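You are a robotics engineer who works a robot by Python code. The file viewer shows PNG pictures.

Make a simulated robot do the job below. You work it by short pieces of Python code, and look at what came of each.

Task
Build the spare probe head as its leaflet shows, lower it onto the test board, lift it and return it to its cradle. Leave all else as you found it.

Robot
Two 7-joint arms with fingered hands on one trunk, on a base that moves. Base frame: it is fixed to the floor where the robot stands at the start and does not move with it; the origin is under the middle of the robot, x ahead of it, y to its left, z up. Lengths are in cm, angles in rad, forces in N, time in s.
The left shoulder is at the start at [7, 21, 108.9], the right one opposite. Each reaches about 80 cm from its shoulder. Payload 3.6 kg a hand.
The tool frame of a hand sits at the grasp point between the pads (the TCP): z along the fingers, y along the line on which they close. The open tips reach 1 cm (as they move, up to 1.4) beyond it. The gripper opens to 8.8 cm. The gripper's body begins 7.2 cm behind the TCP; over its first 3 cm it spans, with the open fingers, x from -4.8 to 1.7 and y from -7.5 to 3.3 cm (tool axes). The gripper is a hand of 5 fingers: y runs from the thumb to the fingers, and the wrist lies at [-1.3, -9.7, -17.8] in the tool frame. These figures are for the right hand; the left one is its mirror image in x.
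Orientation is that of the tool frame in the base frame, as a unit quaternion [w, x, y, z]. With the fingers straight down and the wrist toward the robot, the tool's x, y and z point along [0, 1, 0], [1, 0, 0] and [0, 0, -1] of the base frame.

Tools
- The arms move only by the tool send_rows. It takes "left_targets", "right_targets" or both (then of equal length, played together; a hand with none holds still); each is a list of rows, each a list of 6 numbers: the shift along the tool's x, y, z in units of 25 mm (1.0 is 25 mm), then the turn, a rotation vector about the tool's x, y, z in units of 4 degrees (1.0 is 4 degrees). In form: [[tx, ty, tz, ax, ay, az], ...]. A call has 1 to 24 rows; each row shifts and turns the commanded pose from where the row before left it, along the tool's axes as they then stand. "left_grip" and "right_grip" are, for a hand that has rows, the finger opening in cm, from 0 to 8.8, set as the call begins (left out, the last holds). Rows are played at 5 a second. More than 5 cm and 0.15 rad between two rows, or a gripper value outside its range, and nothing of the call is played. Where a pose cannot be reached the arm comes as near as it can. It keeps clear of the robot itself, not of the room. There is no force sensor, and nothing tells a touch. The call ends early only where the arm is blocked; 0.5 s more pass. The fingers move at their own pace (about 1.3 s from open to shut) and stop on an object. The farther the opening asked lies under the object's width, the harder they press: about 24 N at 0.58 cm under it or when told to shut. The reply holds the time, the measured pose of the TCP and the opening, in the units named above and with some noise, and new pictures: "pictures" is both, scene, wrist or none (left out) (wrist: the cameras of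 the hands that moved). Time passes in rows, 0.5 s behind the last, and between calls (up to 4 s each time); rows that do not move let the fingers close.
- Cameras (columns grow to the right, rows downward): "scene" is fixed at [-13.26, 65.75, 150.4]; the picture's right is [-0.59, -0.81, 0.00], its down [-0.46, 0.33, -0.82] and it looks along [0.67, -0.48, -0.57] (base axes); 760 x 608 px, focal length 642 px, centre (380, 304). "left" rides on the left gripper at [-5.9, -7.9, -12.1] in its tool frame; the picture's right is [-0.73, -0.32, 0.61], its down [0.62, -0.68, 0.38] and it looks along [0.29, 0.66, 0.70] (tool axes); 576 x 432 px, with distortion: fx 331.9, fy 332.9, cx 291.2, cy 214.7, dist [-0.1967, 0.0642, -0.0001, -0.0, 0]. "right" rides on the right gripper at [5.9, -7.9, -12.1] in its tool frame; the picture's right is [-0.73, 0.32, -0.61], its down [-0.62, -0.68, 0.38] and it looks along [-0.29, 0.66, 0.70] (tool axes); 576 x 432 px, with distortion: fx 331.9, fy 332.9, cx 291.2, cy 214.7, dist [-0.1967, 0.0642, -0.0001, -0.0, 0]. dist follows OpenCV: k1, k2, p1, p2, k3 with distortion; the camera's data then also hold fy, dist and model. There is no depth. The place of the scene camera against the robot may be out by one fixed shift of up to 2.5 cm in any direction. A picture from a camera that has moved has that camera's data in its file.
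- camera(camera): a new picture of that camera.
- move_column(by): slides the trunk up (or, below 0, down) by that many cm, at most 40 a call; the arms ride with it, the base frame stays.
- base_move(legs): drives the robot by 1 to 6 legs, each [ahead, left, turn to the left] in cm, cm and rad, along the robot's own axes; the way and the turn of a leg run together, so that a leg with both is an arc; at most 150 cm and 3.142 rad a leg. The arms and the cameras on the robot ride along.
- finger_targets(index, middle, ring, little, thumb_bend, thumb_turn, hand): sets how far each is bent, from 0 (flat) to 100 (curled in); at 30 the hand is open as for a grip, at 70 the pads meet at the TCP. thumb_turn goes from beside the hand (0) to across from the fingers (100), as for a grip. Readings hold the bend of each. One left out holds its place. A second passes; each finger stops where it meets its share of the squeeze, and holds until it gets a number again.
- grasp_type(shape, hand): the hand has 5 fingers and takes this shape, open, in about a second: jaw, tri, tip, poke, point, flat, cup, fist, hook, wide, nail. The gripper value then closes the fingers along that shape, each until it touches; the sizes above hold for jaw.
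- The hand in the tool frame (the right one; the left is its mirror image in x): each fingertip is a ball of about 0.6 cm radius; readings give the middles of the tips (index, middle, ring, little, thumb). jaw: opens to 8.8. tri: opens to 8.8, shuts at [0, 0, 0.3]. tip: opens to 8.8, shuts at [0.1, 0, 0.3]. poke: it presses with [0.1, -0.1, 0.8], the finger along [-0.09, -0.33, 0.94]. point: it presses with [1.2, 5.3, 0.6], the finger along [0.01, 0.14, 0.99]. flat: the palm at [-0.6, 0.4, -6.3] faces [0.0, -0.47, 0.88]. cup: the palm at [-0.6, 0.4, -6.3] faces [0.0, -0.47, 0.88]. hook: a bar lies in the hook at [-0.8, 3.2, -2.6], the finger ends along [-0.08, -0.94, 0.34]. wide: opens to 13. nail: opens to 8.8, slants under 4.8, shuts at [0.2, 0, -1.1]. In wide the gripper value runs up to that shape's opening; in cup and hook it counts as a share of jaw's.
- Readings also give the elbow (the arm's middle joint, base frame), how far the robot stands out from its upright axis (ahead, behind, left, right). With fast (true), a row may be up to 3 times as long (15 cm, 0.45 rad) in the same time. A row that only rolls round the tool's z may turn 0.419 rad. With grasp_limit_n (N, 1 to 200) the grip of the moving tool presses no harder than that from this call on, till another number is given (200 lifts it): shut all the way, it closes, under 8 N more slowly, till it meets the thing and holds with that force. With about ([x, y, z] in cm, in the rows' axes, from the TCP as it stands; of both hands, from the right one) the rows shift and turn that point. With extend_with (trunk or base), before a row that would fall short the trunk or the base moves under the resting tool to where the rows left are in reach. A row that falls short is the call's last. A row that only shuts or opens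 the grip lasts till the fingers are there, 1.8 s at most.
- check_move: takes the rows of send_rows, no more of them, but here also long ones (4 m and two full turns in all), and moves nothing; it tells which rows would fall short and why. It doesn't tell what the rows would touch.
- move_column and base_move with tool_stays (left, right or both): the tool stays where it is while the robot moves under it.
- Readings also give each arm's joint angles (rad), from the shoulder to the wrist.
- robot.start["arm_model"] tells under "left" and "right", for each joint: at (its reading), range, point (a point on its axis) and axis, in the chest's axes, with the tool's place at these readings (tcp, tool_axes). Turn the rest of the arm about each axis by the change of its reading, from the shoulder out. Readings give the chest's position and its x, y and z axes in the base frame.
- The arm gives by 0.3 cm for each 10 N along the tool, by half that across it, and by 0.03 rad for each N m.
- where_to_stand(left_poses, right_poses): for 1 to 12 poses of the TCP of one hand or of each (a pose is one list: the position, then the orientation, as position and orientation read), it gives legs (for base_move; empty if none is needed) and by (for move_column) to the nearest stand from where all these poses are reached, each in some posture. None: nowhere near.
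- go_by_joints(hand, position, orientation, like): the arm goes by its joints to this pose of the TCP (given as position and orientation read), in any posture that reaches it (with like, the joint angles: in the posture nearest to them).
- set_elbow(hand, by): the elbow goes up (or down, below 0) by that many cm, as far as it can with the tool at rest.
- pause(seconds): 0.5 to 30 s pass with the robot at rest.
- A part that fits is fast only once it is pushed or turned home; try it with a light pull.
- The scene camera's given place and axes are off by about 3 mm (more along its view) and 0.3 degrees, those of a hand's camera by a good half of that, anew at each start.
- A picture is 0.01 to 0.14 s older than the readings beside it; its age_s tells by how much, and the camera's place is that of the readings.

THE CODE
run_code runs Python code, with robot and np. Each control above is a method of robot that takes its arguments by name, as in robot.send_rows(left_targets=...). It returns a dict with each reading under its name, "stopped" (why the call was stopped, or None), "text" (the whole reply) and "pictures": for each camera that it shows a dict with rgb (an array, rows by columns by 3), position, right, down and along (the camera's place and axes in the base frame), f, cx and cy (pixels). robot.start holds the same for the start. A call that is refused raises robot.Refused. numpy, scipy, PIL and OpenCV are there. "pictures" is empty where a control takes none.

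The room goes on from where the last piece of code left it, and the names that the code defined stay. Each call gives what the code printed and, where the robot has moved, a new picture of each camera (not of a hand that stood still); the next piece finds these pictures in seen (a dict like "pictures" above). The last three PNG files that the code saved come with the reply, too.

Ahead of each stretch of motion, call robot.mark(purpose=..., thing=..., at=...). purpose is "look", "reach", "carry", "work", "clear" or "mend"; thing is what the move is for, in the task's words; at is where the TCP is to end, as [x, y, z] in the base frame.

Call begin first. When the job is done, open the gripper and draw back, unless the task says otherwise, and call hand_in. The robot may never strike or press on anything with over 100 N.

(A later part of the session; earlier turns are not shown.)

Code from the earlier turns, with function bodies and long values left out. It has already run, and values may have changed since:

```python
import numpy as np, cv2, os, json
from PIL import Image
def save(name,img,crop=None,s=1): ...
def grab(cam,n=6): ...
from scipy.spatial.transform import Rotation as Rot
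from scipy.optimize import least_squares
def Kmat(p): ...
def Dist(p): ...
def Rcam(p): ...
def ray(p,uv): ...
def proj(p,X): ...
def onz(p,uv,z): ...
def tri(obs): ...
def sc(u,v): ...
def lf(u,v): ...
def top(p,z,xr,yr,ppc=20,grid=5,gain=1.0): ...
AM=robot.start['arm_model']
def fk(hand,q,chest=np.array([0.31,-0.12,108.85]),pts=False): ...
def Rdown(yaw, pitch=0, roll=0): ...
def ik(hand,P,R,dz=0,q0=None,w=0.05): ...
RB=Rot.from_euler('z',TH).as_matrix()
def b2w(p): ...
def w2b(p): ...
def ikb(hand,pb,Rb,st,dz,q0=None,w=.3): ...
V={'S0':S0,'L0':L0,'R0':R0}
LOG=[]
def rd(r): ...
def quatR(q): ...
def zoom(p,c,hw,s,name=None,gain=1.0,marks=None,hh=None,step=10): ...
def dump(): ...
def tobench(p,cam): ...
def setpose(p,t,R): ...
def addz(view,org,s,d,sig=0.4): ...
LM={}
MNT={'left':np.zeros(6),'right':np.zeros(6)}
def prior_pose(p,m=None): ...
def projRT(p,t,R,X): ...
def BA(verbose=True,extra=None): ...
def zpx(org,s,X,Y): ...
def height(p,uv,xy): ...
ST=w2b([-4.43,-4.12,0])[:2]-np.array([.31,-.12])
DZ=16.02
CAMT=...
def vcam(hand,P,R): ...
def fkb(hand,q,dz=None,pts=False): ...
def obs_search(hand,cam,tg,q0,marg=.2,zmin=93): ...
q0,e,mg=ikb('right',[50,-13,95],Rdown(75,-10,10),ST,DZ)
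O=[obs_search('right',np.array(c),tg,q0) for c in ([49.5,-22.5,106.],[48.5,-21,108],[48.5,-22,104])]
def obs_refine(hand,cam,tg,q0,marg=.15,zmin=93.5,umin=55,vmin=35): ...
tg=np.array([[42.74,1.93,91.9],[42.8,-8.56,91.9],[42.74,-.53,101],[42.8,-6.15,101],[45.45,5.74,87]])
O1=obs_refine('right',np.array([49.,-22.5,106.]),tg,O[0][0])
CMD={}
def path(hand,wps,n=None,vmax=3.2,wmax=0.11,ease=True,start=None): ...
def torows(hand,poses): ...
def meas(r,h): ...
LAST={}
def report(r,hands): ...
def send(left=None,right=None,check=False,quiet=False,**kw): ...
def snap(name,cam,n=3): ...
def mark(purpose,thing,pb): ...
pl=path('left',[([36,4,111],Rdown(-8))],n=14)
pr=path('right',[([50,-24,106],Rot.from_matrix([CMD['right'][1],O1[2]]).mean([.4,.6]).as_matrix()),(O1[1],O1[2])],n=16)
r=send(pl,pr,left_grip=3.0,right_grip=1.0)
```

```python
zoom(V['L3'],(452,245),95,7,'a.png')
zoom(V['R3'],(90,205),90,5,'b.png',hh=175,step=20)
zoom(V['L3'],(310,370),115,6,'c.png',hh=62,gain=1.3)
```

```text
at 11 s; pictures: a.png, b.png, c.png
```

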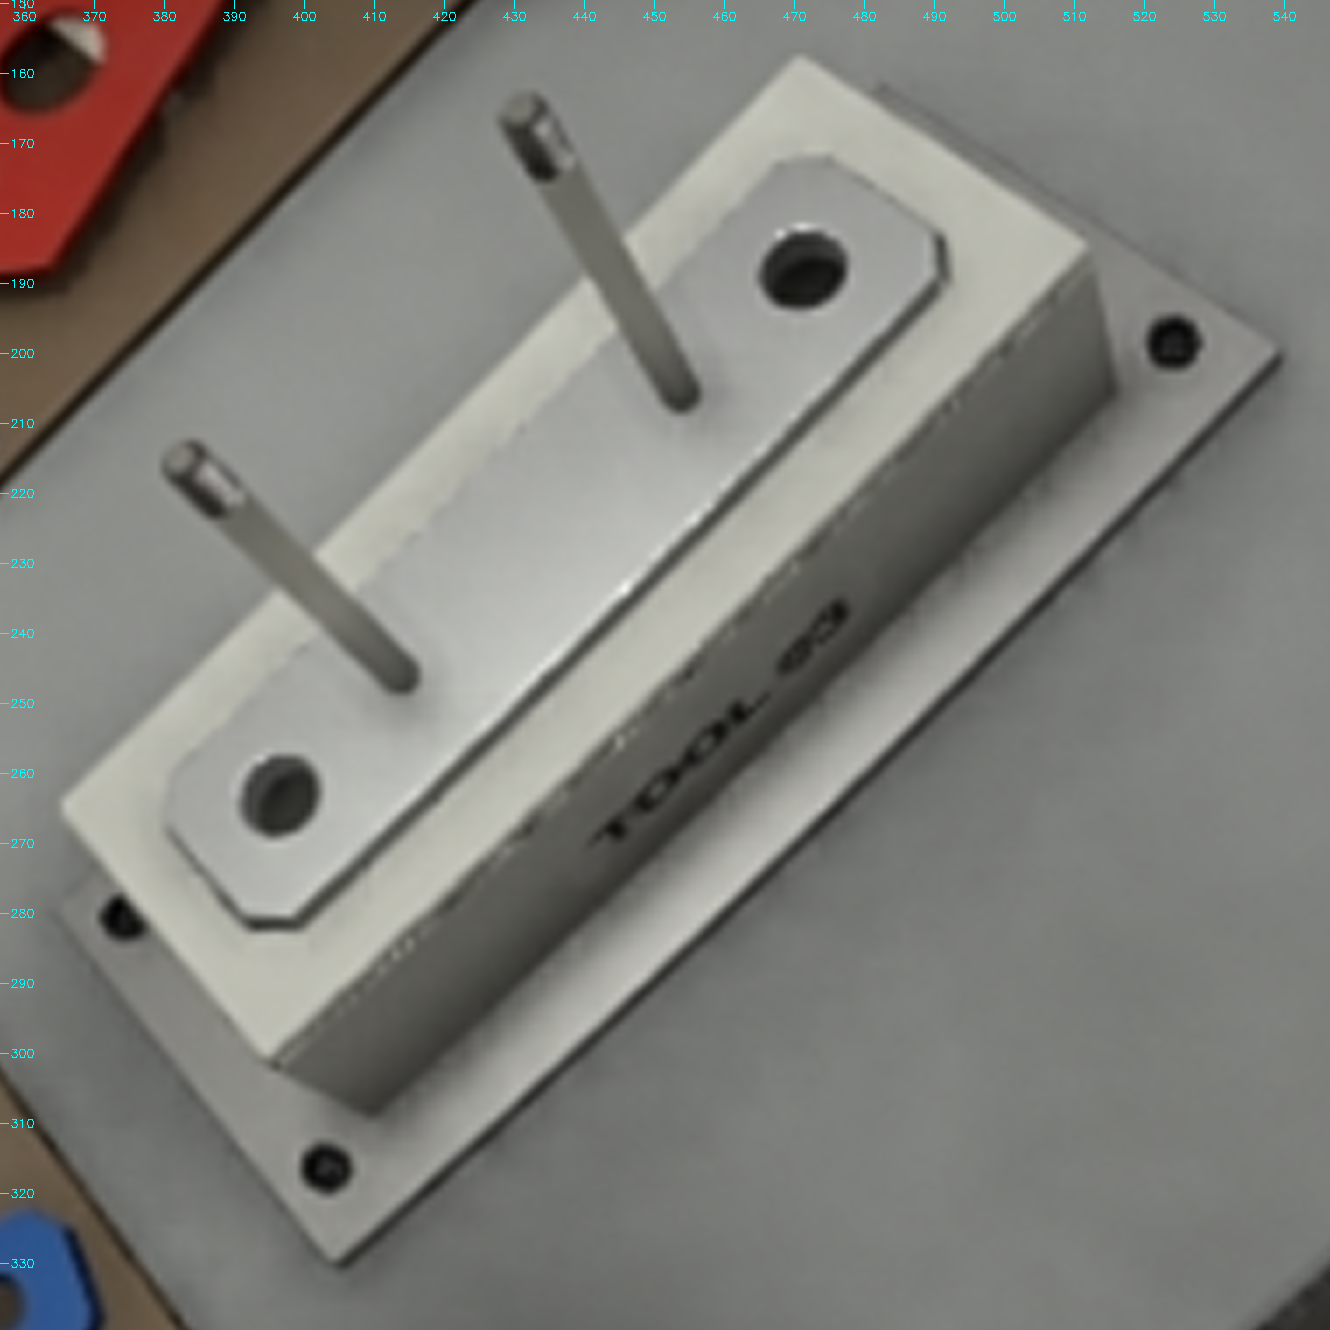

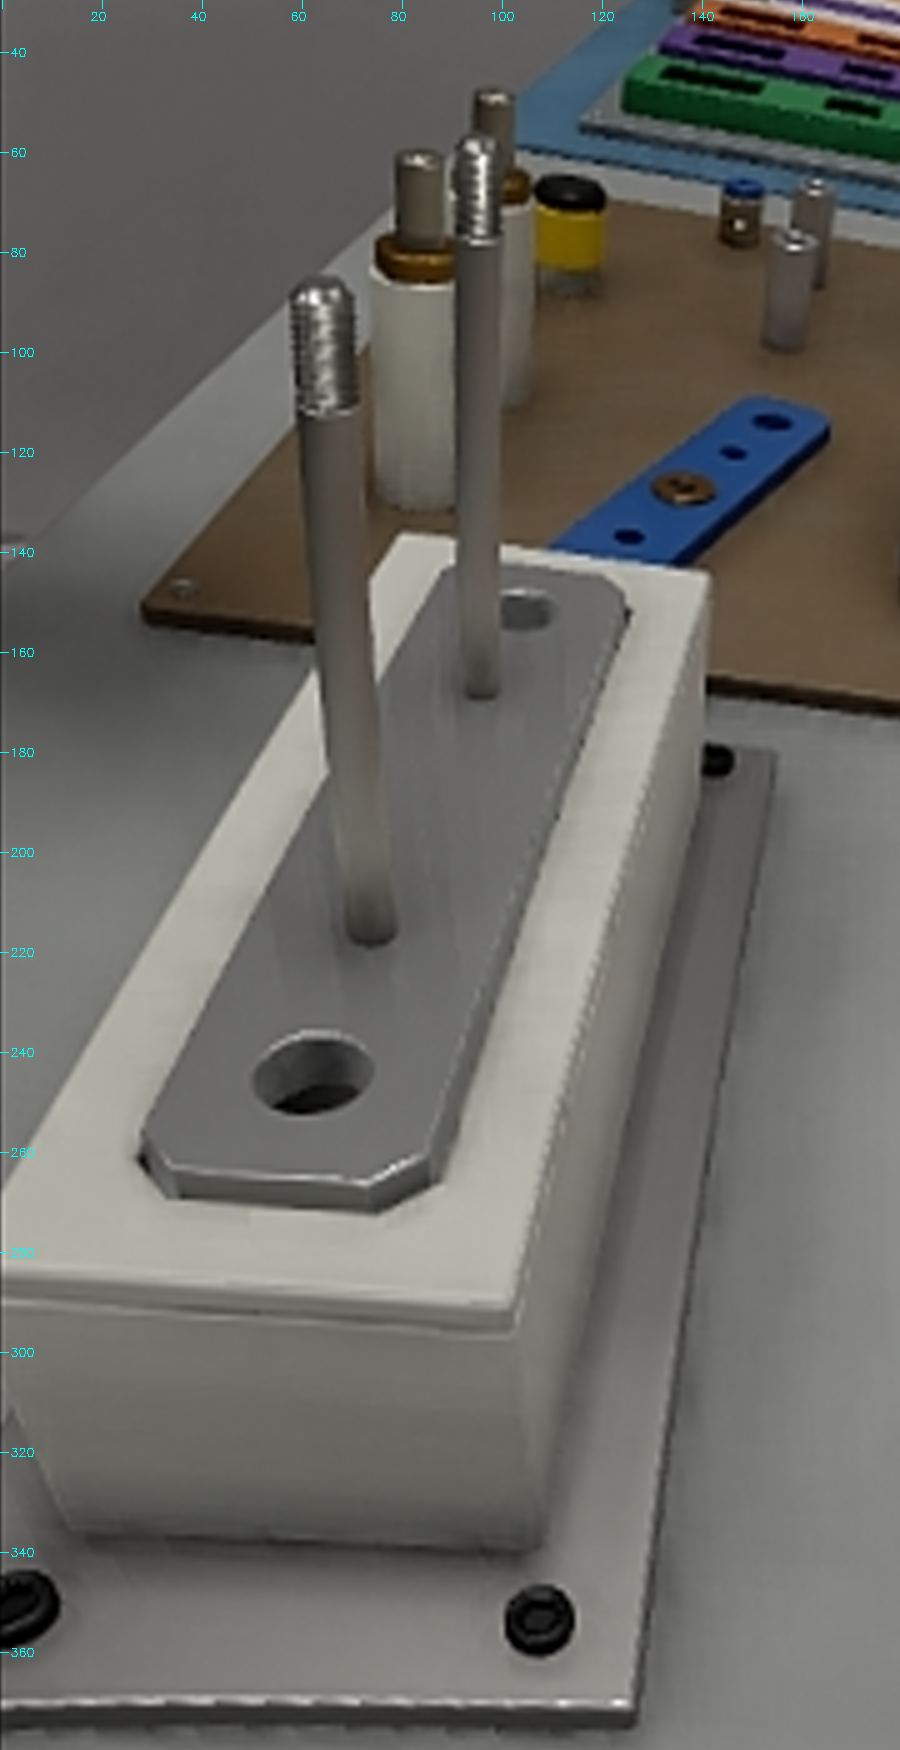

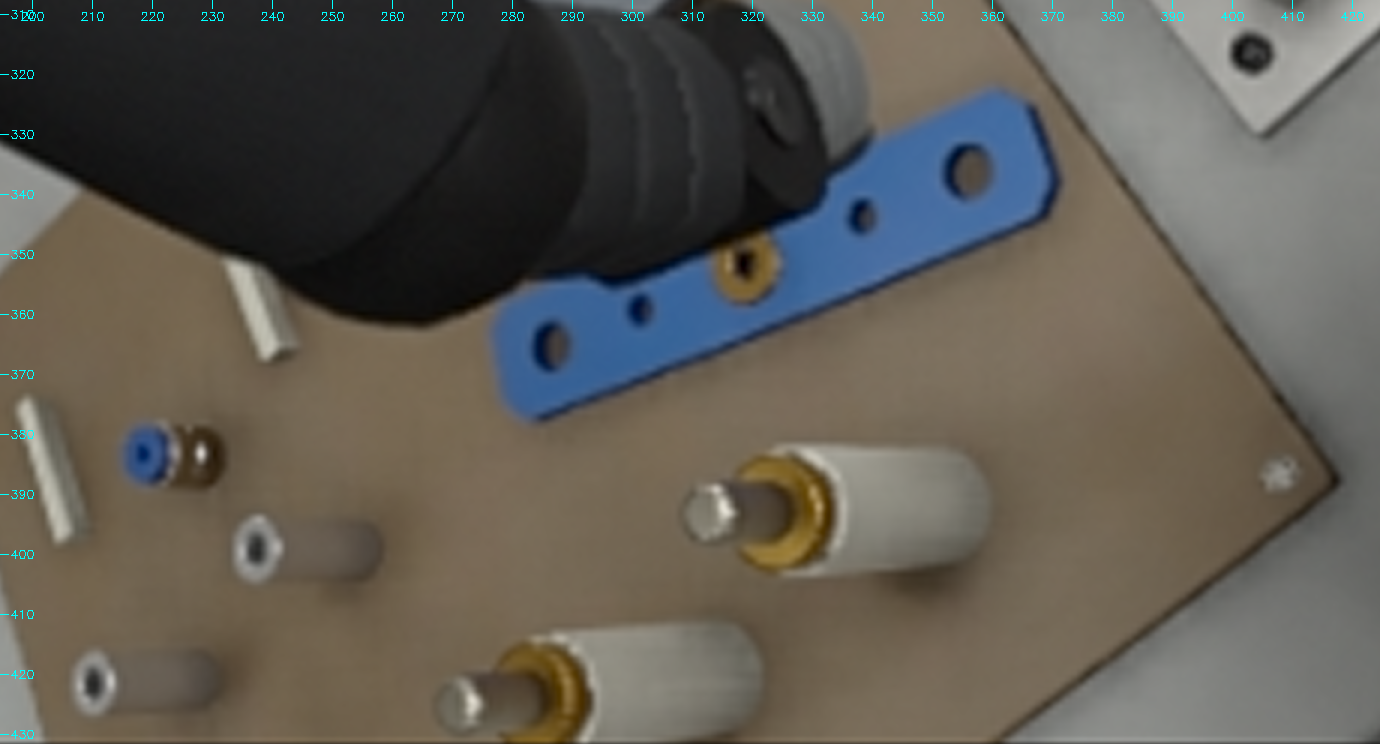

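```python
addz('L3',(357,150),7,dict(holeL=(280,795),holeR=(803,269),CSfl=(124,917),CSnl=(326,1168),CSnr=(1173,342),studL=(183,461),studR=(524,111),sbL=(402,676),sbR=(681,394),
     BKfl=(61,805),BKfr=(799,55),BKnr=(1088,244),BKnl=(270,1060),FPnl=(336,1262),FPnr=(1277,349)),.3)
addz('R3',(0,30),5,dict(holeR=(313,1073),holeL=(520,610),CSfr=(539,1619),CSfl=(714,761),studL=(476,144),studR=(321,287),sbR=(372,930),sbL=(482,690),BKnl=(397,535),BKfl=(709,571),BKfr=(512,1306),
     LTnr=(183,587),pl1=(420,157),pl2=(494,95),bl=(772,421),bsl=(733,453),bc=(684,486),bsr=(629,537),sp1=(794,236),sp2=(817,185),fit2=(743,185),yel=(571,186)),.4)
addz('R3',(0,0),2,dict(LTfr=(499,352),FTnl=(477,434),bkC=(742,790),bkL=(719,709),bkF=(798,787),gyR=(409,277),gyL=(410,240),fit1=(376,170)),.7)
addz('L3',(195,308),6,dict(bl=(551,346),bsl=(640,310),bc=(745,264),bsr=(862,216),br=(968,170),pl1=(707,511),pl2=(458,703),LTnr=(1278,473),sp1=(256,548),sp2=(94,683),fit1=(143,454)),.3)
addz('L3',(0,0),2,dict(redL=(707,351),redR=(749,286),FTfl=(634,349),FTnl=(709,427),gyR=(592,584),nut1=(956,74),nut2=(995,28),LTfl=(375,731)),.6)
addz('S1',(340,390),10,dict(pl1=(972,238),pl2=(734,557),bl=(207,713),bsl=(351,616),bc=(510,498),bsr=(663,404),br=(793,314),gyR=(63,152)),.3)
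addz('S1',(225,445),7,dict(sp1=(740,302),sp2=(520,566),fit1=(400,385),fit2=(538,857),yel=(1035,585)),.3)
addz('S1',(170,290),4,dict(gyL=(610,561),LTnr=(1224,598),LTfl=(58,954)),.4)
addz('S1',(390,270),9,dict(sbL=(567,686),sbR=(713,508),BKfl=(272,828),BKnl=(575,938),BKnr=(975,425),FPnl=(572,1280),FPnr=(1058,612)),.5)
addz('L2',(416,280),7,dict(BKfl=(277,743)),.4)
BA()
for k,v in LM.items(): print(k,v)
```

```text
L0 10 rms 0.18 worst bkL 0.36 [-0.059 -0.017 -0.023] [-0.072  1.317  0.922]
L1 13 rms 0.33 worst TBfl 0.82 [ 0.024  0.046 -0.007] [ 0.653 -0.428 -0.514]
L2 14 rms 0.36 worst LTfr 1.07 [ 0.025 -0.004 -0.038] [-0.55  -0.685 -0.514]
L3 34 rms 0.27 worst nut1 0.74 [ 0.013 -0.018  0.054] [-0.142 -0.832  1.062]
R0 2 rms 0.20 worst TBcR 0.26 [ 0.002  0.006 -0.   ] [ 0.074 -0.023  0.153]
R2 15 rms 0.19 worst TBfl 0.44 [-0.029 -0.003  0.005] [ 0.688  0.582 -0.828]
R3 29 rms 0.31 worst fit1 0.76 [ 0.02  -0.011  0.012] [-0.458 -0.901 -0.121]
S1 48 rms 0.26 worst BKfl 0.68 [ 0.122  1.754 -0.443] [1.017 0.111 4.576]
{'left': (array([0.071, 0.002, 0.044]), array([-0.126, -0.975, -2.475])), 'right': (array([ 0.074,  0.074, -0.165]), array([-2.035, -0.073,  0.089]))}
CSfl [45.473  5.737 86.861]
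FTfl [65.502  2.193 86.803]
FTfr [ 65.924 -47.928  86.812]
FTnl [54.883  2.125 86.738]
FTnr [ 55.279 -47.948  86.776]
LTfr [56.885  9.965 86.766]
TBcL [ 44.801 -33.831  87.049]
TBcR [ 43.713 -44.256  86.981]
TBfl [ 51.714 -29.865  86.838]
bkC [ 60.86  -16.334  88.777]
bkF [ 62.936 -16.499  88.757]
bkL [ 61.087 -13.521  88.793]
bkN [ 58.821 -16.15   88.807]
bkR [ 60.591 -19.1    88.8  ]
holeL [42.684  1.949 91.837]
nut1 [ 59.392 -27.592  88.32 ]
nut2 [ 59.827 -32.209  88.296]
redL [58.973 -1.441 87.726]
redR [60.363 -6.868 87.783]
studL [42.668 -0.493 99.779]
wash [ 60.409 -41.042  86.931]
BKfl [45.296  4.625 91.512]
BKfr [ 45.483 -11.197  91.447]
BKnl [39.98   4.551 91.45 ]
BKnr [ 40.187 -11.249  91.452]
CSnl [39.851  5.68  86.907]
CSnr [ 40.029 -12.291  86.859]
FPnl [38.747  6.549 86.491]
FPnr [ 38.892 -13.172  86.639]
LTfl [56.661 40.06  86.615]
LTnr [33.842  9.84  86.71 ]
bc [43.103 16.367 87.422]
bl [44.573 21.421 87.276]
br [41.626 11.338 87.28 ]
bsl [43.889 19.077 87.259]
bsr [42.323 13.701 87.252]
fit1 [48.423 32.212 88.732]
fit2 [41.182 37.912 88.69 ]
gyL [51.331 20.253 88.153]
gyR [51.327 14.684 88.163]
holeR [42.79  -8.535 91.841]
pl1 [37.09  15.608 94.556]
pl2 [37.04  21.615 94.53 ]
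sbL [42.717 -0.485 91.843]
sbR [42.764 -6.076 91.872]
sp1 [43.941 28.678 90.059]
sp2 [43.9   34.682 90.024]
studR [42.727 -6.081 99.791]
yel [36.937 30.627 89.817]
at 11 s; pictures: none, as the robot has not moved
```

```python
from scipy.ndimage import map_coordinates, gaussian_filter1d
EZ=np.array([0,0,1.])
def frame(ax):
    ax=np.array(ax,float)/np.linalg.norm(ax); e1=np.array([1,0,0.])-ax*ax[0]; e1/=np.linalg.norm(e1); return e1,np.cross(ax,e1),ax
def circ(p,c,r,part='all',ax=EZ,n=24,span=80,**k):
    e1,e2,ax=frame(ax); d=p['position']-c; a0=np.arctan2(d@e2,d@e1)
    if part=='all': a=a0+np.arange(n)*2*np.pi/n
    elif part=='front': a=a0+np.radians(np.linspace(-span,span,n))
    elif part=='back': a=a0+np.pi+np.radians(np.linspace(-span,span,n))
    else: a=a0+np.radians(np.linspace(part[0],part[1],n))
    return dict(P=c+r*(np.outer(np.cos(a),e1)+np.outer(np.sin(a),e2)),T=-np.outer(np.sin(a),e1)+np.outer(np.cos(a),e2),**k)
def sil(p,c,r,z0,z1,ax=EZ,n=10,sides=(1,-1),**k):
    e1,e2,ax=frame(ax); d=p['position']-c; a0=np.arctan2(d@e2,d@e1); b=np.arccos(r/np.hypot(d@e1,d@e2)); Ps=[];Ts=[]
    for s in sides:
        o=r*(np.cos(a0+s*b)*e1+np.sin(a0+s*b)*e2); Ps.append(c+o+np.outer(np.linspace(z0,z1,n),ax)); Ts.append(np.tile(ax*s,(n,1)))
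    return dict(P=np.vstack(Ps),T=np.vstack(Ts),**k)
def seg(a,b,n=10,m=.06,**k):
    a=np.array(a,float);b=np.array(b,float); t=np.linspace(m,1-m,n)[:,None]
    return dict(P=a+(b-a)*t,T=np.tile((b-a)/np.linalg.norm(b-a),(n,1)),**k)
def findedges(p,prims,w):
    P=np.vstack([q['P'] for q in prims]); T=np.vstack([q['T'] for q in prims])
    att=lambda k,d:np.concatenate([np.full(len(q['P']),q.get(k,d),float) for q in prims])
    uv=projRT(p,p['position'],Rcam(p),P); t=projRT(p,p['position'],Rcam(p),P+.01*T)-uv; t/=np.linalg.norm(t,axis=1,keepdims=True)+1e-12; nn=np.c_[t[:,1],-t[:,0]]
    s=np.arange(-w-2,w+2.01,.25); img=p['rgbf']; H,W=img.shape[:2]
    G=uv[:,None,None,:]+s[None,:,None,None]*nn[:,None,None,:]+np.array([-.7,0,.7])[None,None,:,None]*t[:,None,None,:]
    G=np.clip(G,-5,2000).astype(np.float32)
    prof=cv2.remap(img,G[...,0].reshape(len(P),-1),G[...,1].reshape(len(P),-1),cv2.INTER_CUBIC).reshape(len(P),len(s),3,3).mean(2)
    g=gaussian_filter1d(prof,1.8,axis=1,order=1)*4; gm=np.sqrt((g**2).mean(2)); gs=g.mean(2)
    pol=att('pol',0)[:,None]; gm=np.where(pol*gs<0,0,gm)
    pk=np.zeros_like(gm); pk[:,1:-1]=np.where((gm[:,1:-1]>=gm[:,:-2])&(gm[:,1:-1]>gm[:,2:]),gm[:,1:-1],0)
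    sc_=np.sqrt(pk)*np.exp(-.5*(s/(w*.8))**2)*(np.abs(s)<=w); i=np.clip(sc_.argmax(1),1,len(s)-2); k=np.arange(len(P))
    a,b,c=gm[k,i-1],gm[k,i],gm[k,i+1]; off=s[i]+.25*np.clip(.5*(a-c)/(a-2*b+c-1e-9),-1,1)
    dep=(P-p['position'])@Rcam(p)
    ok=(sc_.max(1)>0)&(b>att('gmin',2.5))&(uv[:,0]>3)&(uv[:,0]<W-4)&(uv[:,1]>3)&(uv[:,1]<H-4)&(dep[:,2]>1)&(np.hypot(dep[:,0],dep[:,1])<1.5*dep[:,2])
    ok&=prof.mean(2).min(1)>=att('bmin',-99)
    ok&=prof.mean(2).max(1)>=att('bmax',-99)
    if p.get('mask') is not None:
        ok&=~p['mask'][np.clip(uv[:,1].round().astype(int),0,H-1),np.clip(uv[:,0].round().astype(int),0,W-1)]|(att('nomask',0)>0)
    wt=np.minimum(1,b/8)*att('wt',1)*ok
    return uv+off[:,None]*nn,nn,wt
def efit(model,par,views,free=(),ws=(3,2,1.3),sig=.3,verbose=True,extra=None):
    """par: name->(value,prior sd or 0); model(d,view name,view)->prims"""
    keys=[k for k,v in par.items() if v[1]>0]; d0={k:v[0] for k,v in par.items()}; nk=len(keys)
    sd=np.array([par[k][1] for k in keys]); m0=np.array([d0[k] for k in keys],float)
    pri={v:V[v].get('prior') or prior_pose(V[v]) for v in free}
    x=np.concatenate([m0]+[np.r_[V[v]['position']-pri[v][0],Rot.from_matrix(Rcam(V[v])@pri[v][1].T).as_rotvec()] for v in free])
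    def unpack(x):
        d=dict(d0); d.update(zip(keys,x[:nk]))
        for i,v in enumerate(free):
            e=x[nk+6*i:nk+6*i+6]; setpose(V[v],pri[v][0]+e[:3],Rot.from_rotvec(e[3:]).as_matrix()@pri[v][1])
        return d
    def res(x,E,split=False):
        d=unpack(x); r=[]
        for v in views:
            p=V[v]; P=np.vstack([q['P'] for q in model(d,v,p)]); uv,nn,wt=E[v]; m=wt>0
            r.append(((projRT(p,p['position'],np.stack([p['right'],p['down'],p['along']],1),P[m])-uv[m])*nn[m]).sum(1)*(1 if split else wt[m]/sig))
        if split: return r
        r=np.concatenate(r); r=np.sign(r)*np.sqrt(2.25*np.log1p(r*r/2.25))
        pr=[(x[:nk]-m0)/sd]+[x[nk+6*i:nk+6*i+6]/(np.array([1.5]*3+[.005]*3) if V[v]['cam']=='scene' else np.array([V[v].get('sp',.07)]*3+[V[v].get('sr',.002)]*3)) for i,v in enumerate(free)]
        if extra: pr.append(np.atleast_1d(extra(d)))
        return np.concatenate([r]+pr)
    for w in ws:
        d=unpack(x); E={v:findedges(V[v],model(d,v,V[v]),w) for v in views}
        s=least_squares(res,x,args=(E,),x_scale='jac',max_nfev=12); x=s.x
    rr=res(x,E,True); d=unpack(x)
    C=np.linalg.pinv(s.jac.T@s.jac); er=np.sqrt(np.diag(C))
    if verbose:
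        print(' | '.join('%s n%d med%.2f'%(v,len(r),np.median(np.abs(r)) if len(r) else 0) for v,r in zip(views,rr)))
        if keys: print('  '+' '.join('%s=%.3f(%.0f)'%(k,d[k],er[i]*1000) for i,k in enumerate(keys)))
        for i,v in enumerate(free): print('  ',v,'dpose',x[nk+6*i:nk+6*i+3],(x[nk+6*i+3:nk+6*i+6]*1000).round(1))
    for v in views: V[v]['last']=(proj(V[v],np.vstack([q['P'] for q in model(d,v,V[v])])),E[v][2]>0)
    return d
def show(v,c,hw,s,name=None,hh=None,gain=1.2,ov=True):
    p=V[v]; c=proj(p,c)[0] if len(c)==3 else c; mk=None
    if ov and 'last' in p:
        uv,ok=p['last']; mk=[(uv[ok],(0,255,0)),(uv[~ok],(255,0,0))]
    return zoom(p,c,hw,s,name,gain,mk,hh,step=10 if s>=5 else 20)
def side(ims,name):
    h=max(i.shape[0] for i in ims); Image.fromarray(np.hstack([np.pad(i,((0,h-i.shape[0]),(0,4),(0,0))) for i in ims])).save(name)
def R2(a): return np.array([[np.cos(a),-np.sin(a),0],[np.sin(a),np.cos(a),0],[0,0,1]])
def m_cradle(d,v,p):
    c=np.array([d['kx'],d['ky'],0]); R=R2(d['ka']); W=lambda x,y,z:c+R@np.array([x,y,z]); o=[]; cl=R.T@(p['position']-c)
    a,b,z=d['kw'],d['kl'],d['kz']
    for sx in (1,-1):
        facing=cl[0]*sx>a
        o.append(seg(W(sx*a,-b,z),W(sx*a,b,z),16,bmin=60,wt=.0 if facing else 1))
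    for sy in (1,-1):
        facing=cl[1]*sy>b
        o.append(seg(W(-a,sy*b,z),W(a,sy*b,z),8,bmin=60,wt=.0 if facing else 1))
    for sx in (1,-1):
        for sy in (1,-1):
            q=circ(p,W(sx*d['sx'],sy*d['sy'],d['sz']),d['sr'],n=12,pol=1,bmax=70)
            # hidden by the block?
            Pl=(q['P'].mean(0)-c)@R; t=np.linspace(0,1,30)[:,None]; L=Pl+(cl-Pl)*t*(z-Pl[2])/(cl[2]-Pl[2])
            q['wt']=0 if np.any((np.abs(L[:,0])<a+.35)&(np.abs(L[:,1])<b+.35)) else 1; o.append(q)
    return o
def m_base(d,v,p,holes=True,z0=.6):
    c=np.array([d['bx'],d['by'],d['bz']]); R=R2(d['ba']); o=[]
    for s in (1,-1):
        if holes: o.append(circ(p,c+R@[0,s*d['hd'],0],d['hr'],n=20))
        o.append(sil(p,c+R@[0,s*d['sd'],0],d['rs'],z0,d['sh']-1.5,n=14))
        o.append(circ(p,c+R@[0,s*d['sd'],d['sh']-.05],.22,'back',n=5,span=40))
    return o
par=dict(kx=(42.74,.2),ky=(-3.3,.2),ka=(.01,.02),kw=(2.65,.2),kl=(7.9,.2),kz=(91.46,.2),sx=(2.8,.2),sy=(9,.2),sz=(86.87,.3),sr=(.42,.1),
         bx=(42.74,.2),by=(-3.29,.2),bz=(91.85,.2),ba=(.01,.02),hd=(5.25,.1),hr=(.55,.1),sd=(2.8,.1),rs=(.29,.05),sh=(7.95,.2))
for v in ('L2','L3','R3'):
    V[v]['prior']=(V[v]['position'].copy(),Rcam(V[v])); V[v]['sp']=.02; V[v]['sr']=.0006
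G=efit(lambda d,v,p:m_cradle(d,v,p)+m_base(d,v,p),par,['L2','L3','R3','S1'],free=['L2','L3','R3'])
show('L3',(452,245),95,6,'a.png'); show('R3',(90,215),90,4,'b.png',hh=165)
```

```text
L2 n75 med0.19 | L3 n149 med0.09 | R3 n126 med0.18 | S1 n137 med0.20
  kx=42.759(8) ky=-3.325(15) ka=0.010(1) kw=2.660(7) kl=7.940(10) kz=91.475(19) sx=2.813(10) sy=8.854(13) sz=86.745(24) sr=0.259(9) bx=42.732(7) by=-3.307(13) bz=91.812(13) ba=0.011(1) hd=5.249(5) hr=0.606(3) sd=2.802(4) rs=0.292(2) sh=7.957(11)
   L2 dpose [ 0.02   0.01  -0.011] [-0.2  0.  -0.2]
   L3 dpose [-0.021 -0.009 -0.   ] [-0.5 -0.1 -0.1]
   R3 dpose [-0.002  0.009 -0.008] [-0.4 -0.1  0.1]
at 11 s; pictures: a.png, b.png
```

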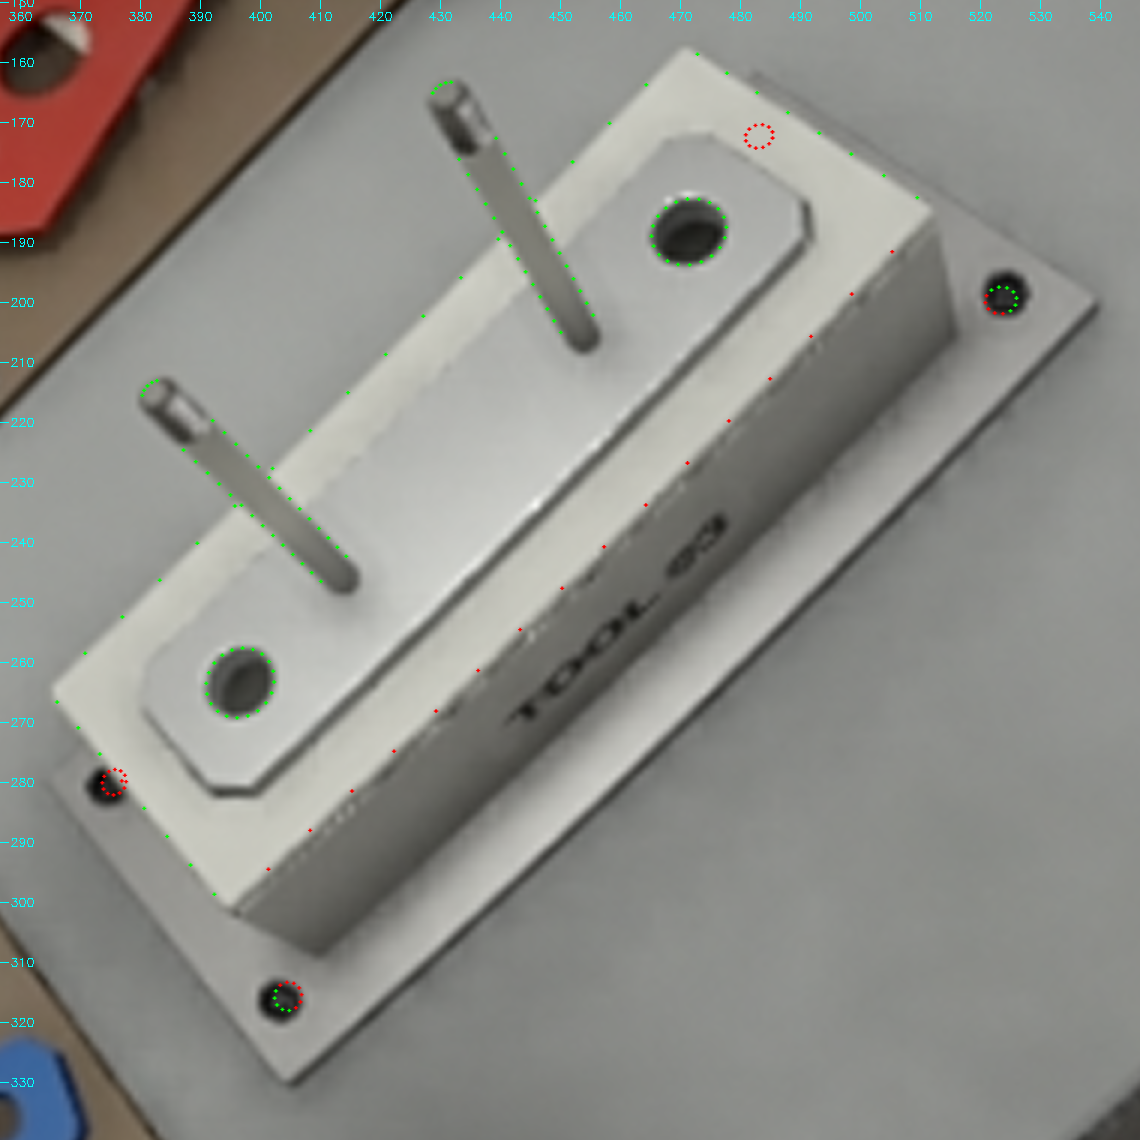

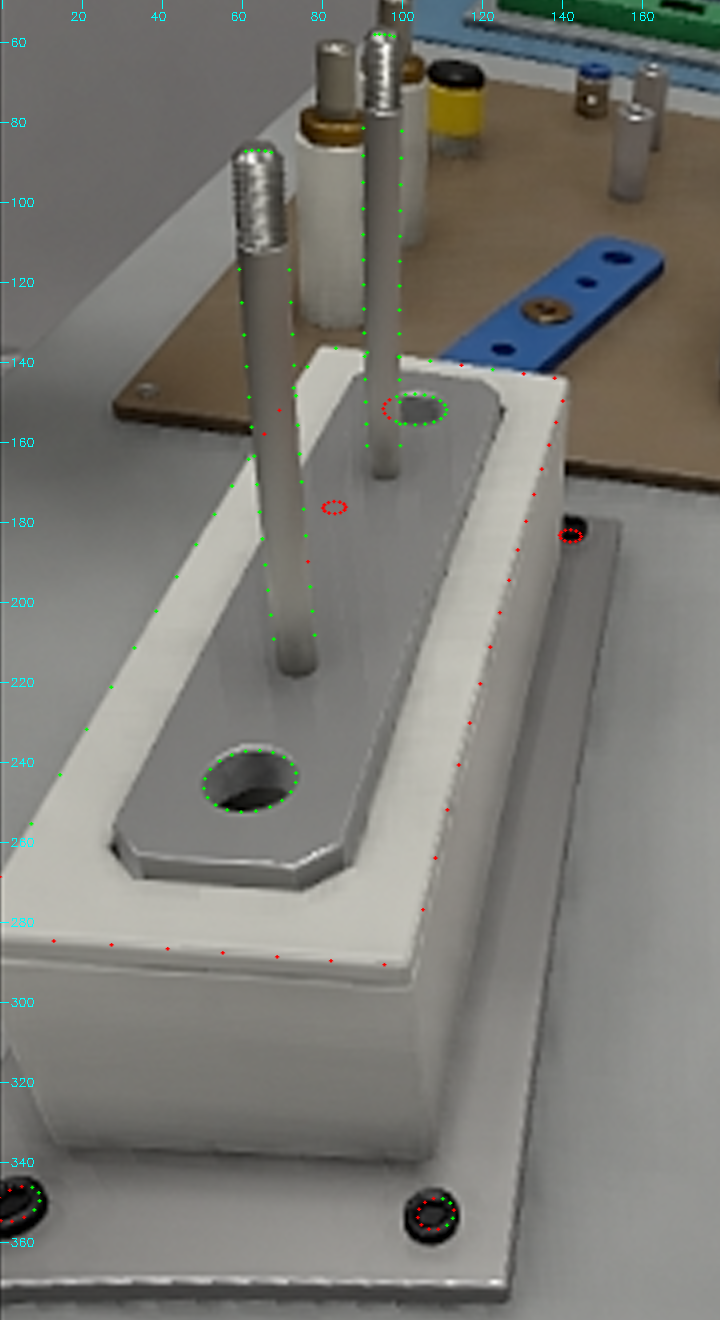

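```python
def m_cradle(d,v,p):
    c=np.array([d['kx'],d['ky'],0]); R=R2(d['ka']); W=lambda x,y,z:c+R@np.array([x,y,z]); o=[]; cl=R.T@(p['position']-c)
    a,b,z=d['kw'],d['kl'],d['kz']
    for sx in (1,-1): o.append(seg(W(sx*a,-b,z),W(sx*a,b,z),16,bmin=45,bmax=130,wt=.0 if cl[0]*sx>a else 1))
    for sy in (1,-1): o.append(seg(W(-a,sy*b,z),W(a,sy*b,z),8,bmin=45,bmax=130,wt=.0 if cl[1]*sy>b else 1))
    for sx in (1,-1):
        for sy in (1,-1):
            cc=W(sx*d['sx'],sy*d['sy'],d['sz']); q=circ(p,cc,d['sr'],n=12,pol=-1,bmax=70)
            dv=p['position']-cc; el=np.hypot(dv[0],dv[1])/dv[2]; u=np.r_[dv[:2]/np.hypot(dv[0],dv[1]),0]
            q['P']=q['P']-np.outer(np.sign(np.round((q['P']-cc)@u,6)),EZ)*d['st']
            Pl=(cc-c)@R; t=np.linspace(0,1,30)[:,None]; L=Pl+(cl-Pl)*t*(z-Pl[2])/(cl[2]-Pl[2])
            q['wt']=0 if np.any((np.abs(L[:,0])<a+.35)&(np.abs(L[:,1])<b+.35)) else 1; o.append(q)
    return o
par['st']=(.08,.05); par['sr']=(.4,.05)
G=efit(lambda d,v,p:m_cradle(d,v,p)+m_base(d,v,p),par,['L2','L3','R3','S1'],free=['L2','L3','R3'])
def m_pl(d,v,p):
    c=np.array([d['x'],d['y'],0])
    return [sil(p,c,d['r'],d['zc']+.5,d['zt']-.15,n=6),circ(p,c+EZ*d['zt'],d['r']-.08,'back',n=6,span=50),circ(p,c+EZ*d['zc'],d['rc'],(100,140),n=4),circ(p,c+EZ*d['zc'],d['rc'],(220,260),n=4),
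            circ(p,c+EZ*d['zb'],d['rc'],'front',n=9,span=70),sil(p,c,d['rw'],87.3,91.5,n=8)]
PL={}
for k in ('pl1','pl2'):
    PL[k]=efit(m_pl,dict(x=(LM[k][0],.1),y=(LM[k][1],.1),zt=(94.55,.2),r=(.45,.1),zc=(92.5,.2),zb=(92.1,.2),rc=(.9,.1),rw=(1.02,.1)),['L3','S1']+(['R3'] if k=='pl1' else []),ws=(2,1.3))
    if k=='pl1': side([show('L3',(37.1,15.6,92),35,8),show('S1',(37.1,15.6,92),35,8),show('R3',(37.1,15.6,92),35,8)],'a.png')
```

```text
L2 n74 med0.20 | L3 n161 med0.09 | R3 n134 med0.16 | S1 n143 med0.19
  kx=42.755(8) ky=-3.307(13) ka=0.008(1) kw=2.657(7) kl=7.933(10) kz=91.492(19) sx=2.795(6) sy=8.979(8) sz=86.842(15) sr=0.383(6) bx=42.731(7) by=-3.300(12) bz=91.818(13) ba=0.011(1) hd=5.250(5) hr=0.606(3) sd=2.800(4) rs=0.292(2) sh=7.971(10) st=0.113(15)
   L2 dpose [ 0.02   0.014 -0.01 ] [-0.   0.  -0.2]
   L3 dpose [-0.015 -0.007 -0.011] [-0.3 -0.4 -0.1]
   R3 dpose [0.004 0.001 0.012] [-0.5  0.1  0. ]
L3 n51 med0.20 | S1 n50 med0.39 | R3 n50 med0.17
  x=37.070(5) y=15.622(7) zt=94.443(14) r=0.487(6) zc=92.607(18) zb=92.035(15) rc=0.898(12) rw=1.046(7)
L3 n30 med0.19 | S1 n51 med0.14
  x=37.031(7) y=21.664(9) zt=94.392(21) r=0.476(9) zc=92.607(51) zb=91.964(42) rc=0.896(24) rw=1.079(8)
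at 11 s; pictures: a.png
```

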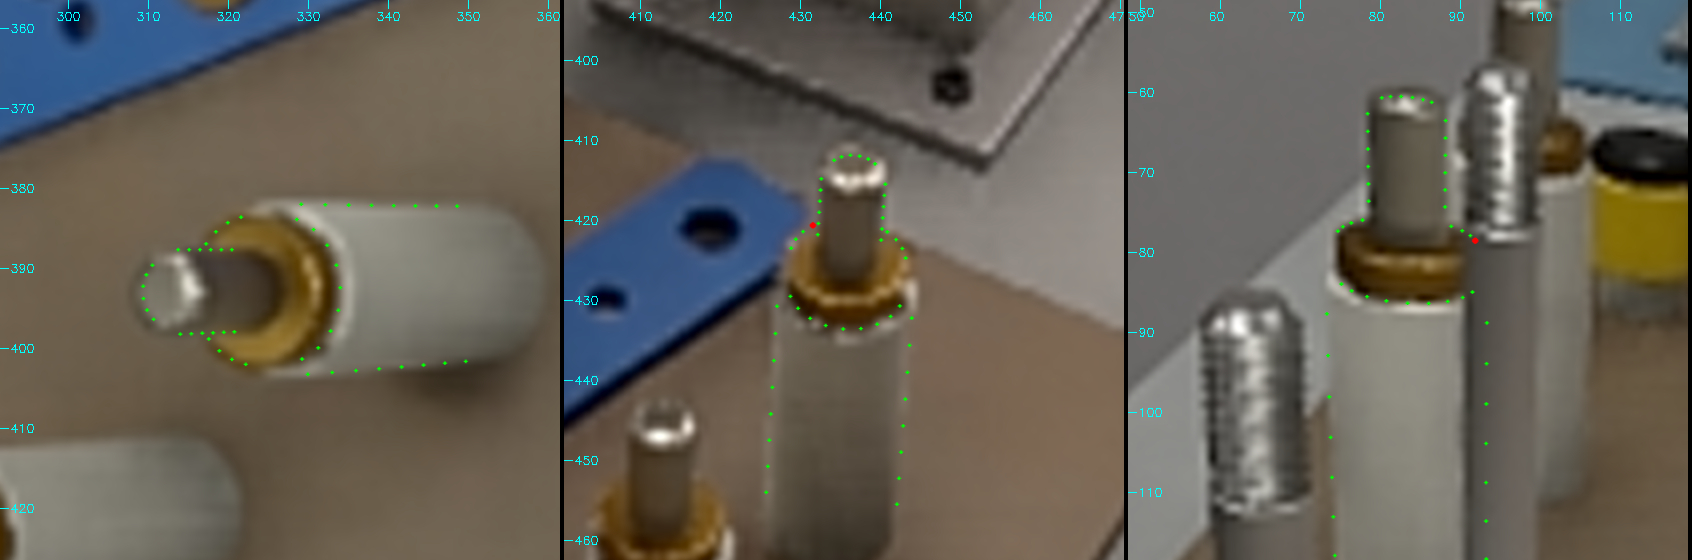

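```python
Rg=Rdown(-8); g1=np.array([37.07,15.62,93.95])-Rg@np.array([0,.15,0])
pl=path('left',[([36.5,12,103],Rg),(g1+[0,0,3.2],Rg)])
send(pl,check=True)
r=send(pl,left_grip=2.6); print(r['left_fingertips'])
p=snap('L4','left'); snap('R4','right')
def toolpose(p):
    t,Rc=CAMT[p['cam']]; m=MNT[p['cam']]; t=t+Rc@m[:3]; Rc=Rc@Rot.from_rotvec(m[3:]).as_matrix()
    R=Rcam(p)@Rc.T; return p['position']-R@t,R
def tipmarks(p,r=.6):
    P,R=toolpose(p); o=[]
    for f in p['rd'][p['cam']+'_fingertips']:
        c=P+R@np.array(f); d=c-p['position']; e1,e2,_=frame(d); a=np.linspace(0,2*np.pi,24,endpoint=False)
        o.append(proj(p,c+r*(np.outer(np.cos(a),e1)+np.outer(np.sin(a),e2))))
    return o
zoom(p,(320,295),70,8,'a.png',gain=1.4,marks=tipmarks(p)+[(proj(p,[[37.07,15.62,94.55],[37.07,15.62,92.55]]),(255,0,0))])
```

```text
every row is in reach
left fingertips at the last pose, as now bent (base frame): [[30.2, 28.5, 96.8], [29.9, 29.9, 96.7], [26.9, 30.5, 101.8], [26.6, 31.4, 102.3], [26.0, 28.1, 96.9]]
left cmd [36.921 15.641 97.15 ] err [ 0.033 -0.088 -0.13 ] rot mrad [-1. -3.  3.] w 2.72 mg 0.15 j4 chest z 124.97
[[-0.68, 1.83, 0.41], [0.73, 1.81, 0.31], [2.11, -0.61, -4.56], [3.04, -0.68, -5.14], [-0.01, -1.98, 0.14]]
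at 14 s; pictures: scene, left, a.png
```

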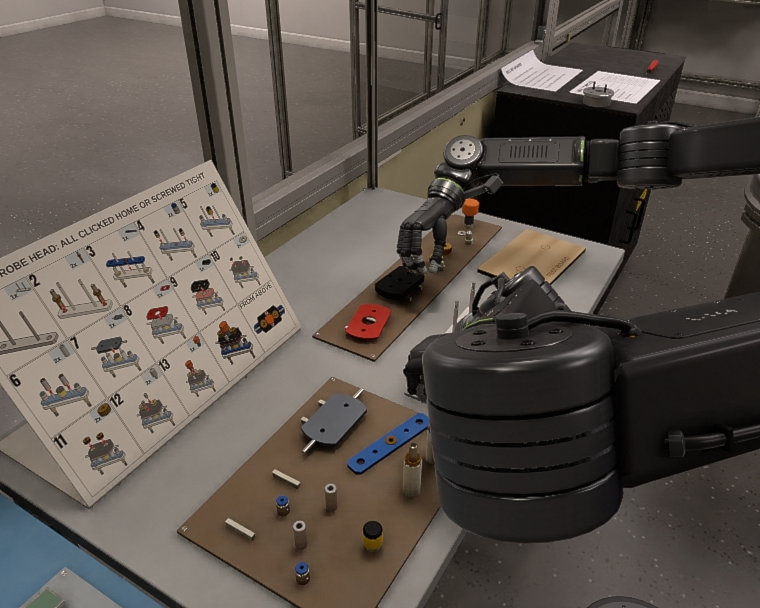

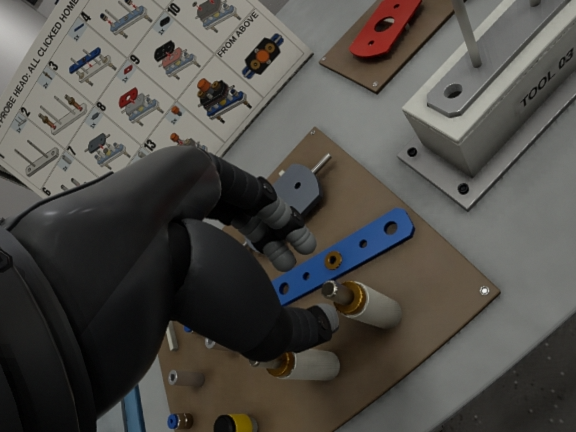

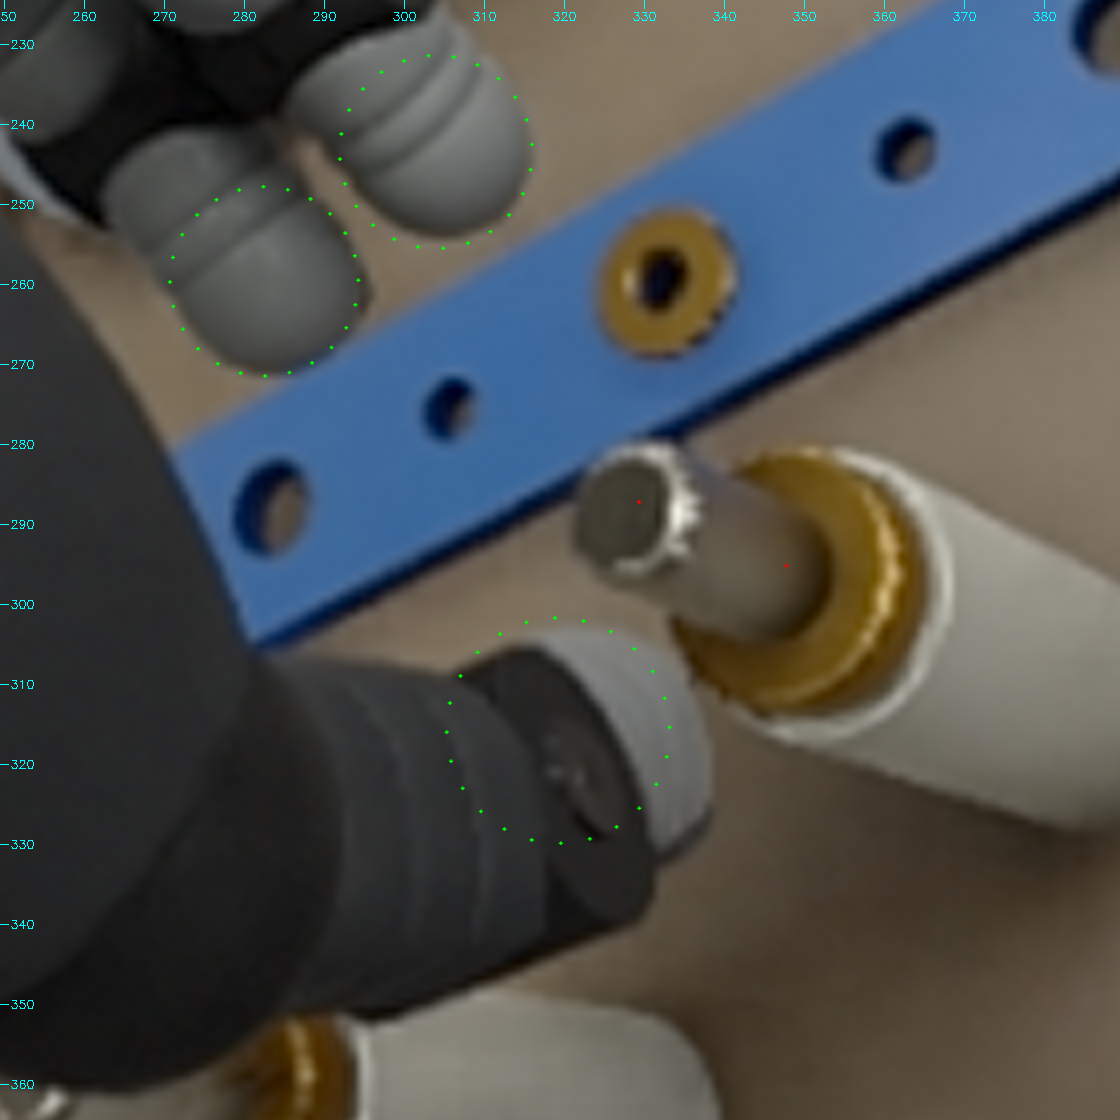

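```python
def handmask(p):
    """rough mask of the camera's own hand: dark region joined to the hand's body + fingertip discs"""
    g=cv2.GaussianBlur(p['rgbf'],(0,0),1); mx=g.max(2); sat=mx-g.min(2)
    m=((mx<85)&(sat<12)).astype(np.uint8); m=cv2.morphologyEx(m,cv2.MORPH_OPEN,np.ones((5,5),np.uint8))
    n,lab=cv2.connectedComponents(m); seeds=[(200,270),(100,280),(30,330),(240,300)]
    if p['cam']=='right': seeds=[(582-x,y) for x,y in seeds]
    M=np.isin(lab,[lab[y,x] for x,y in seeds if lab[y,x]>0]).astype(np.uint8)
    if 'rd' in p:
        for t in tipmarks(p,.95): cv2.fillConvexPoly(M,t.round().astype(np.int32),1)
    return cv2.dilate(M,np.ones((7,7),np.uint8))>0
def m_tray(d,v,p,k='l'):
    c=np.array([d[k+'x'],d[k+'y'],d[k+'z']]); R=R2(d[k+'a']); a,b=d[k+'w'],d[k+'l']; cl=R.T@(p['position']-c); o=[]
    for s in (1,-1):
        o.append(seg(c+R@[s*a,-b,-.3*(cl[0]*s>a)],c+R@[s*a,b,-.3*(cl[0]*s>a)],20,gmin=8,wt=.5))
        o.append(seg(c+R@[-a,s*b,-.3*(cl[1]*s>b)],c+R@[a,s*b,-.3*(cl[1]*s>b)],14,gmin=8,wt=.5))
    return o
def m_sleeves(d,v,p): return [sil(p,np.array([d['w%dx'%i],d['w%dy'%i],0]),d['rw'],87.3,91.3,n=8) for i in (1,2)]
def m_blue(d,v,p,hid=()):
    c=np.array([d['ux'],d['uy'],d['uz']]); R=Rot.from_euler('ZYX',[d['ua'],d.get('up',0),d.get('ur',0)]).as_matrix(); o=[]; ax=R[:,2]; cl=R.T@(p['position']-c)
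    for s in (1,-1):
        o.append(circ(p,c+R@[0,s*5.25,0],d['uR'],ax=ax,n=14)); o.append(circ(p,c+R@[0,s*2.8,0],d['urr'],ax=ax,n=12))
        o.append(seg(c+R@[s*d['uw'],-6,0],c+R@[s*d['uw'],6,0],16))
        o.append(seg(c+R@[-.9,s*d['ul'],0],c+R@[.9,s*d['ul'],0],5))
    o.append(circ(p,c+ax*d['ubz'],d['ubr'],'back',ax=ax,n=8)); o.append(circ(p,c+ax*d['ubz'],d['ubh'],ax=ax,n=10))
    return o
for v in ('L3','L4','R3','R4'): V[v]['mask']=handmask(V[v])
par2={k:(G[k],.05) for k in G}; par2['ka']=(G['ka'],.005); par2['ba']=(G['ba'],.005)
par2.update(lx=(45.25,.2),ly=(25,.2),lz=(86.7,.1),la=(.008,.01),lw=(12.2,.2),ll=(15.8,.2),w1x=(37.07,.1),w1y=(15.62,.1),w2x=(37.03,.1),w2y=(21.64,.1),rw=(1.06,.05),
  ux=(43.1,.1),uy=(16.38,.1),uz=(87.27,.1),ua=(-.285,.02),uR=(.58,.05),urr=(.35,.05),uw=(1.3,.2),ul=(6.9,.2),ubz=(.15,.1),ubr=(.7,.1),ubh=(.25,.05))
def m_all(d,v,p):
    o=m_cradle(d,v,p)+m_base(d,v,p)
    if v!='L2': o+=m_tray(d,v,p)
    if v in('L3','L4','S1'): o+=m_sleeves(d,v,p)+m_blue(d,v,p)
    return o
V['S1']['prior']=(V['S1']['position'].copy(),Rcam(V['S1']))
G=efit(m_all,par2,['L2','L3','R3','S1','L4'],free=['L2','L3','R3','L4'],ws=(3,2.5,2,1.3))
show('L4',(380,216),196,3,'a.png',hh=216)
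for v in ('L3','L4'):
    P,R=toolpose(V[v]); print(v,P-V[v]['cmd'][0],Rot.from_matrix(R@V[v]['cmd'][1].T).as_rotvec()*1000)
```

```text
L2 n74 med0.22 | L3 n301 med0.11 | R3 n191 med0.17 | S1 n348 med0.14 | L4 n232 med0.09
  kx=42.750(7) ky=-3.299(11) ka=0.009(1) kw=2.660(7) kl=7.934(9) kz=91.488(15) sx=2.797(5) sy=8.983(6) sz=86.845(13) sr=0.380(5) bx=42.730(6) by=-3.298(11) bz=91.829(11) ba=0.010(1) hd=5.247(5) hr=0.605(3) sd=2.799(4) rs=0.292(2) sh=7.970(10) st=0.116(12) lx=45.250(13) ly=24.948(13) lz=86.520(19) la=0.009(1) lw=12.261(10) ll=15.759(11) w1x=37.114(11) w1y=15.672(14) w2x=37.035(9) w2y=21.637(16) rw=1.065(3) ux=43.112(8) uy=16.374(10) uz=87.231(14) ua=-0.287(1) uR=0.531(4) urr=0.321(4) uw=1.314(5) ul=6.787(8) ubz=0.151(14) ubr=0.770(11) ubh=0.292(8)
   L2 dpose [ 0.02   0.014 -0.01 ] [ 0.   0.1 -0.3]
   L3 dpose [-0.005 -0.003 -0.023] [-0.6 -0.2  0.1]
   R3 dpose [0.001 0.001 0.021] [-0.4  0.  -0. ]
   L4 dpose [ 0.042 -0.014  0.005] [-2.8 -0.3  0.6]
L3 [-0.071  0.044 -0.217] [-4.117 -4.752  3.657]
L4 [ 0.048  0.026 -0.126] [-5.235 -2.791  2.188]
at 14 s; pictures: a.png
```

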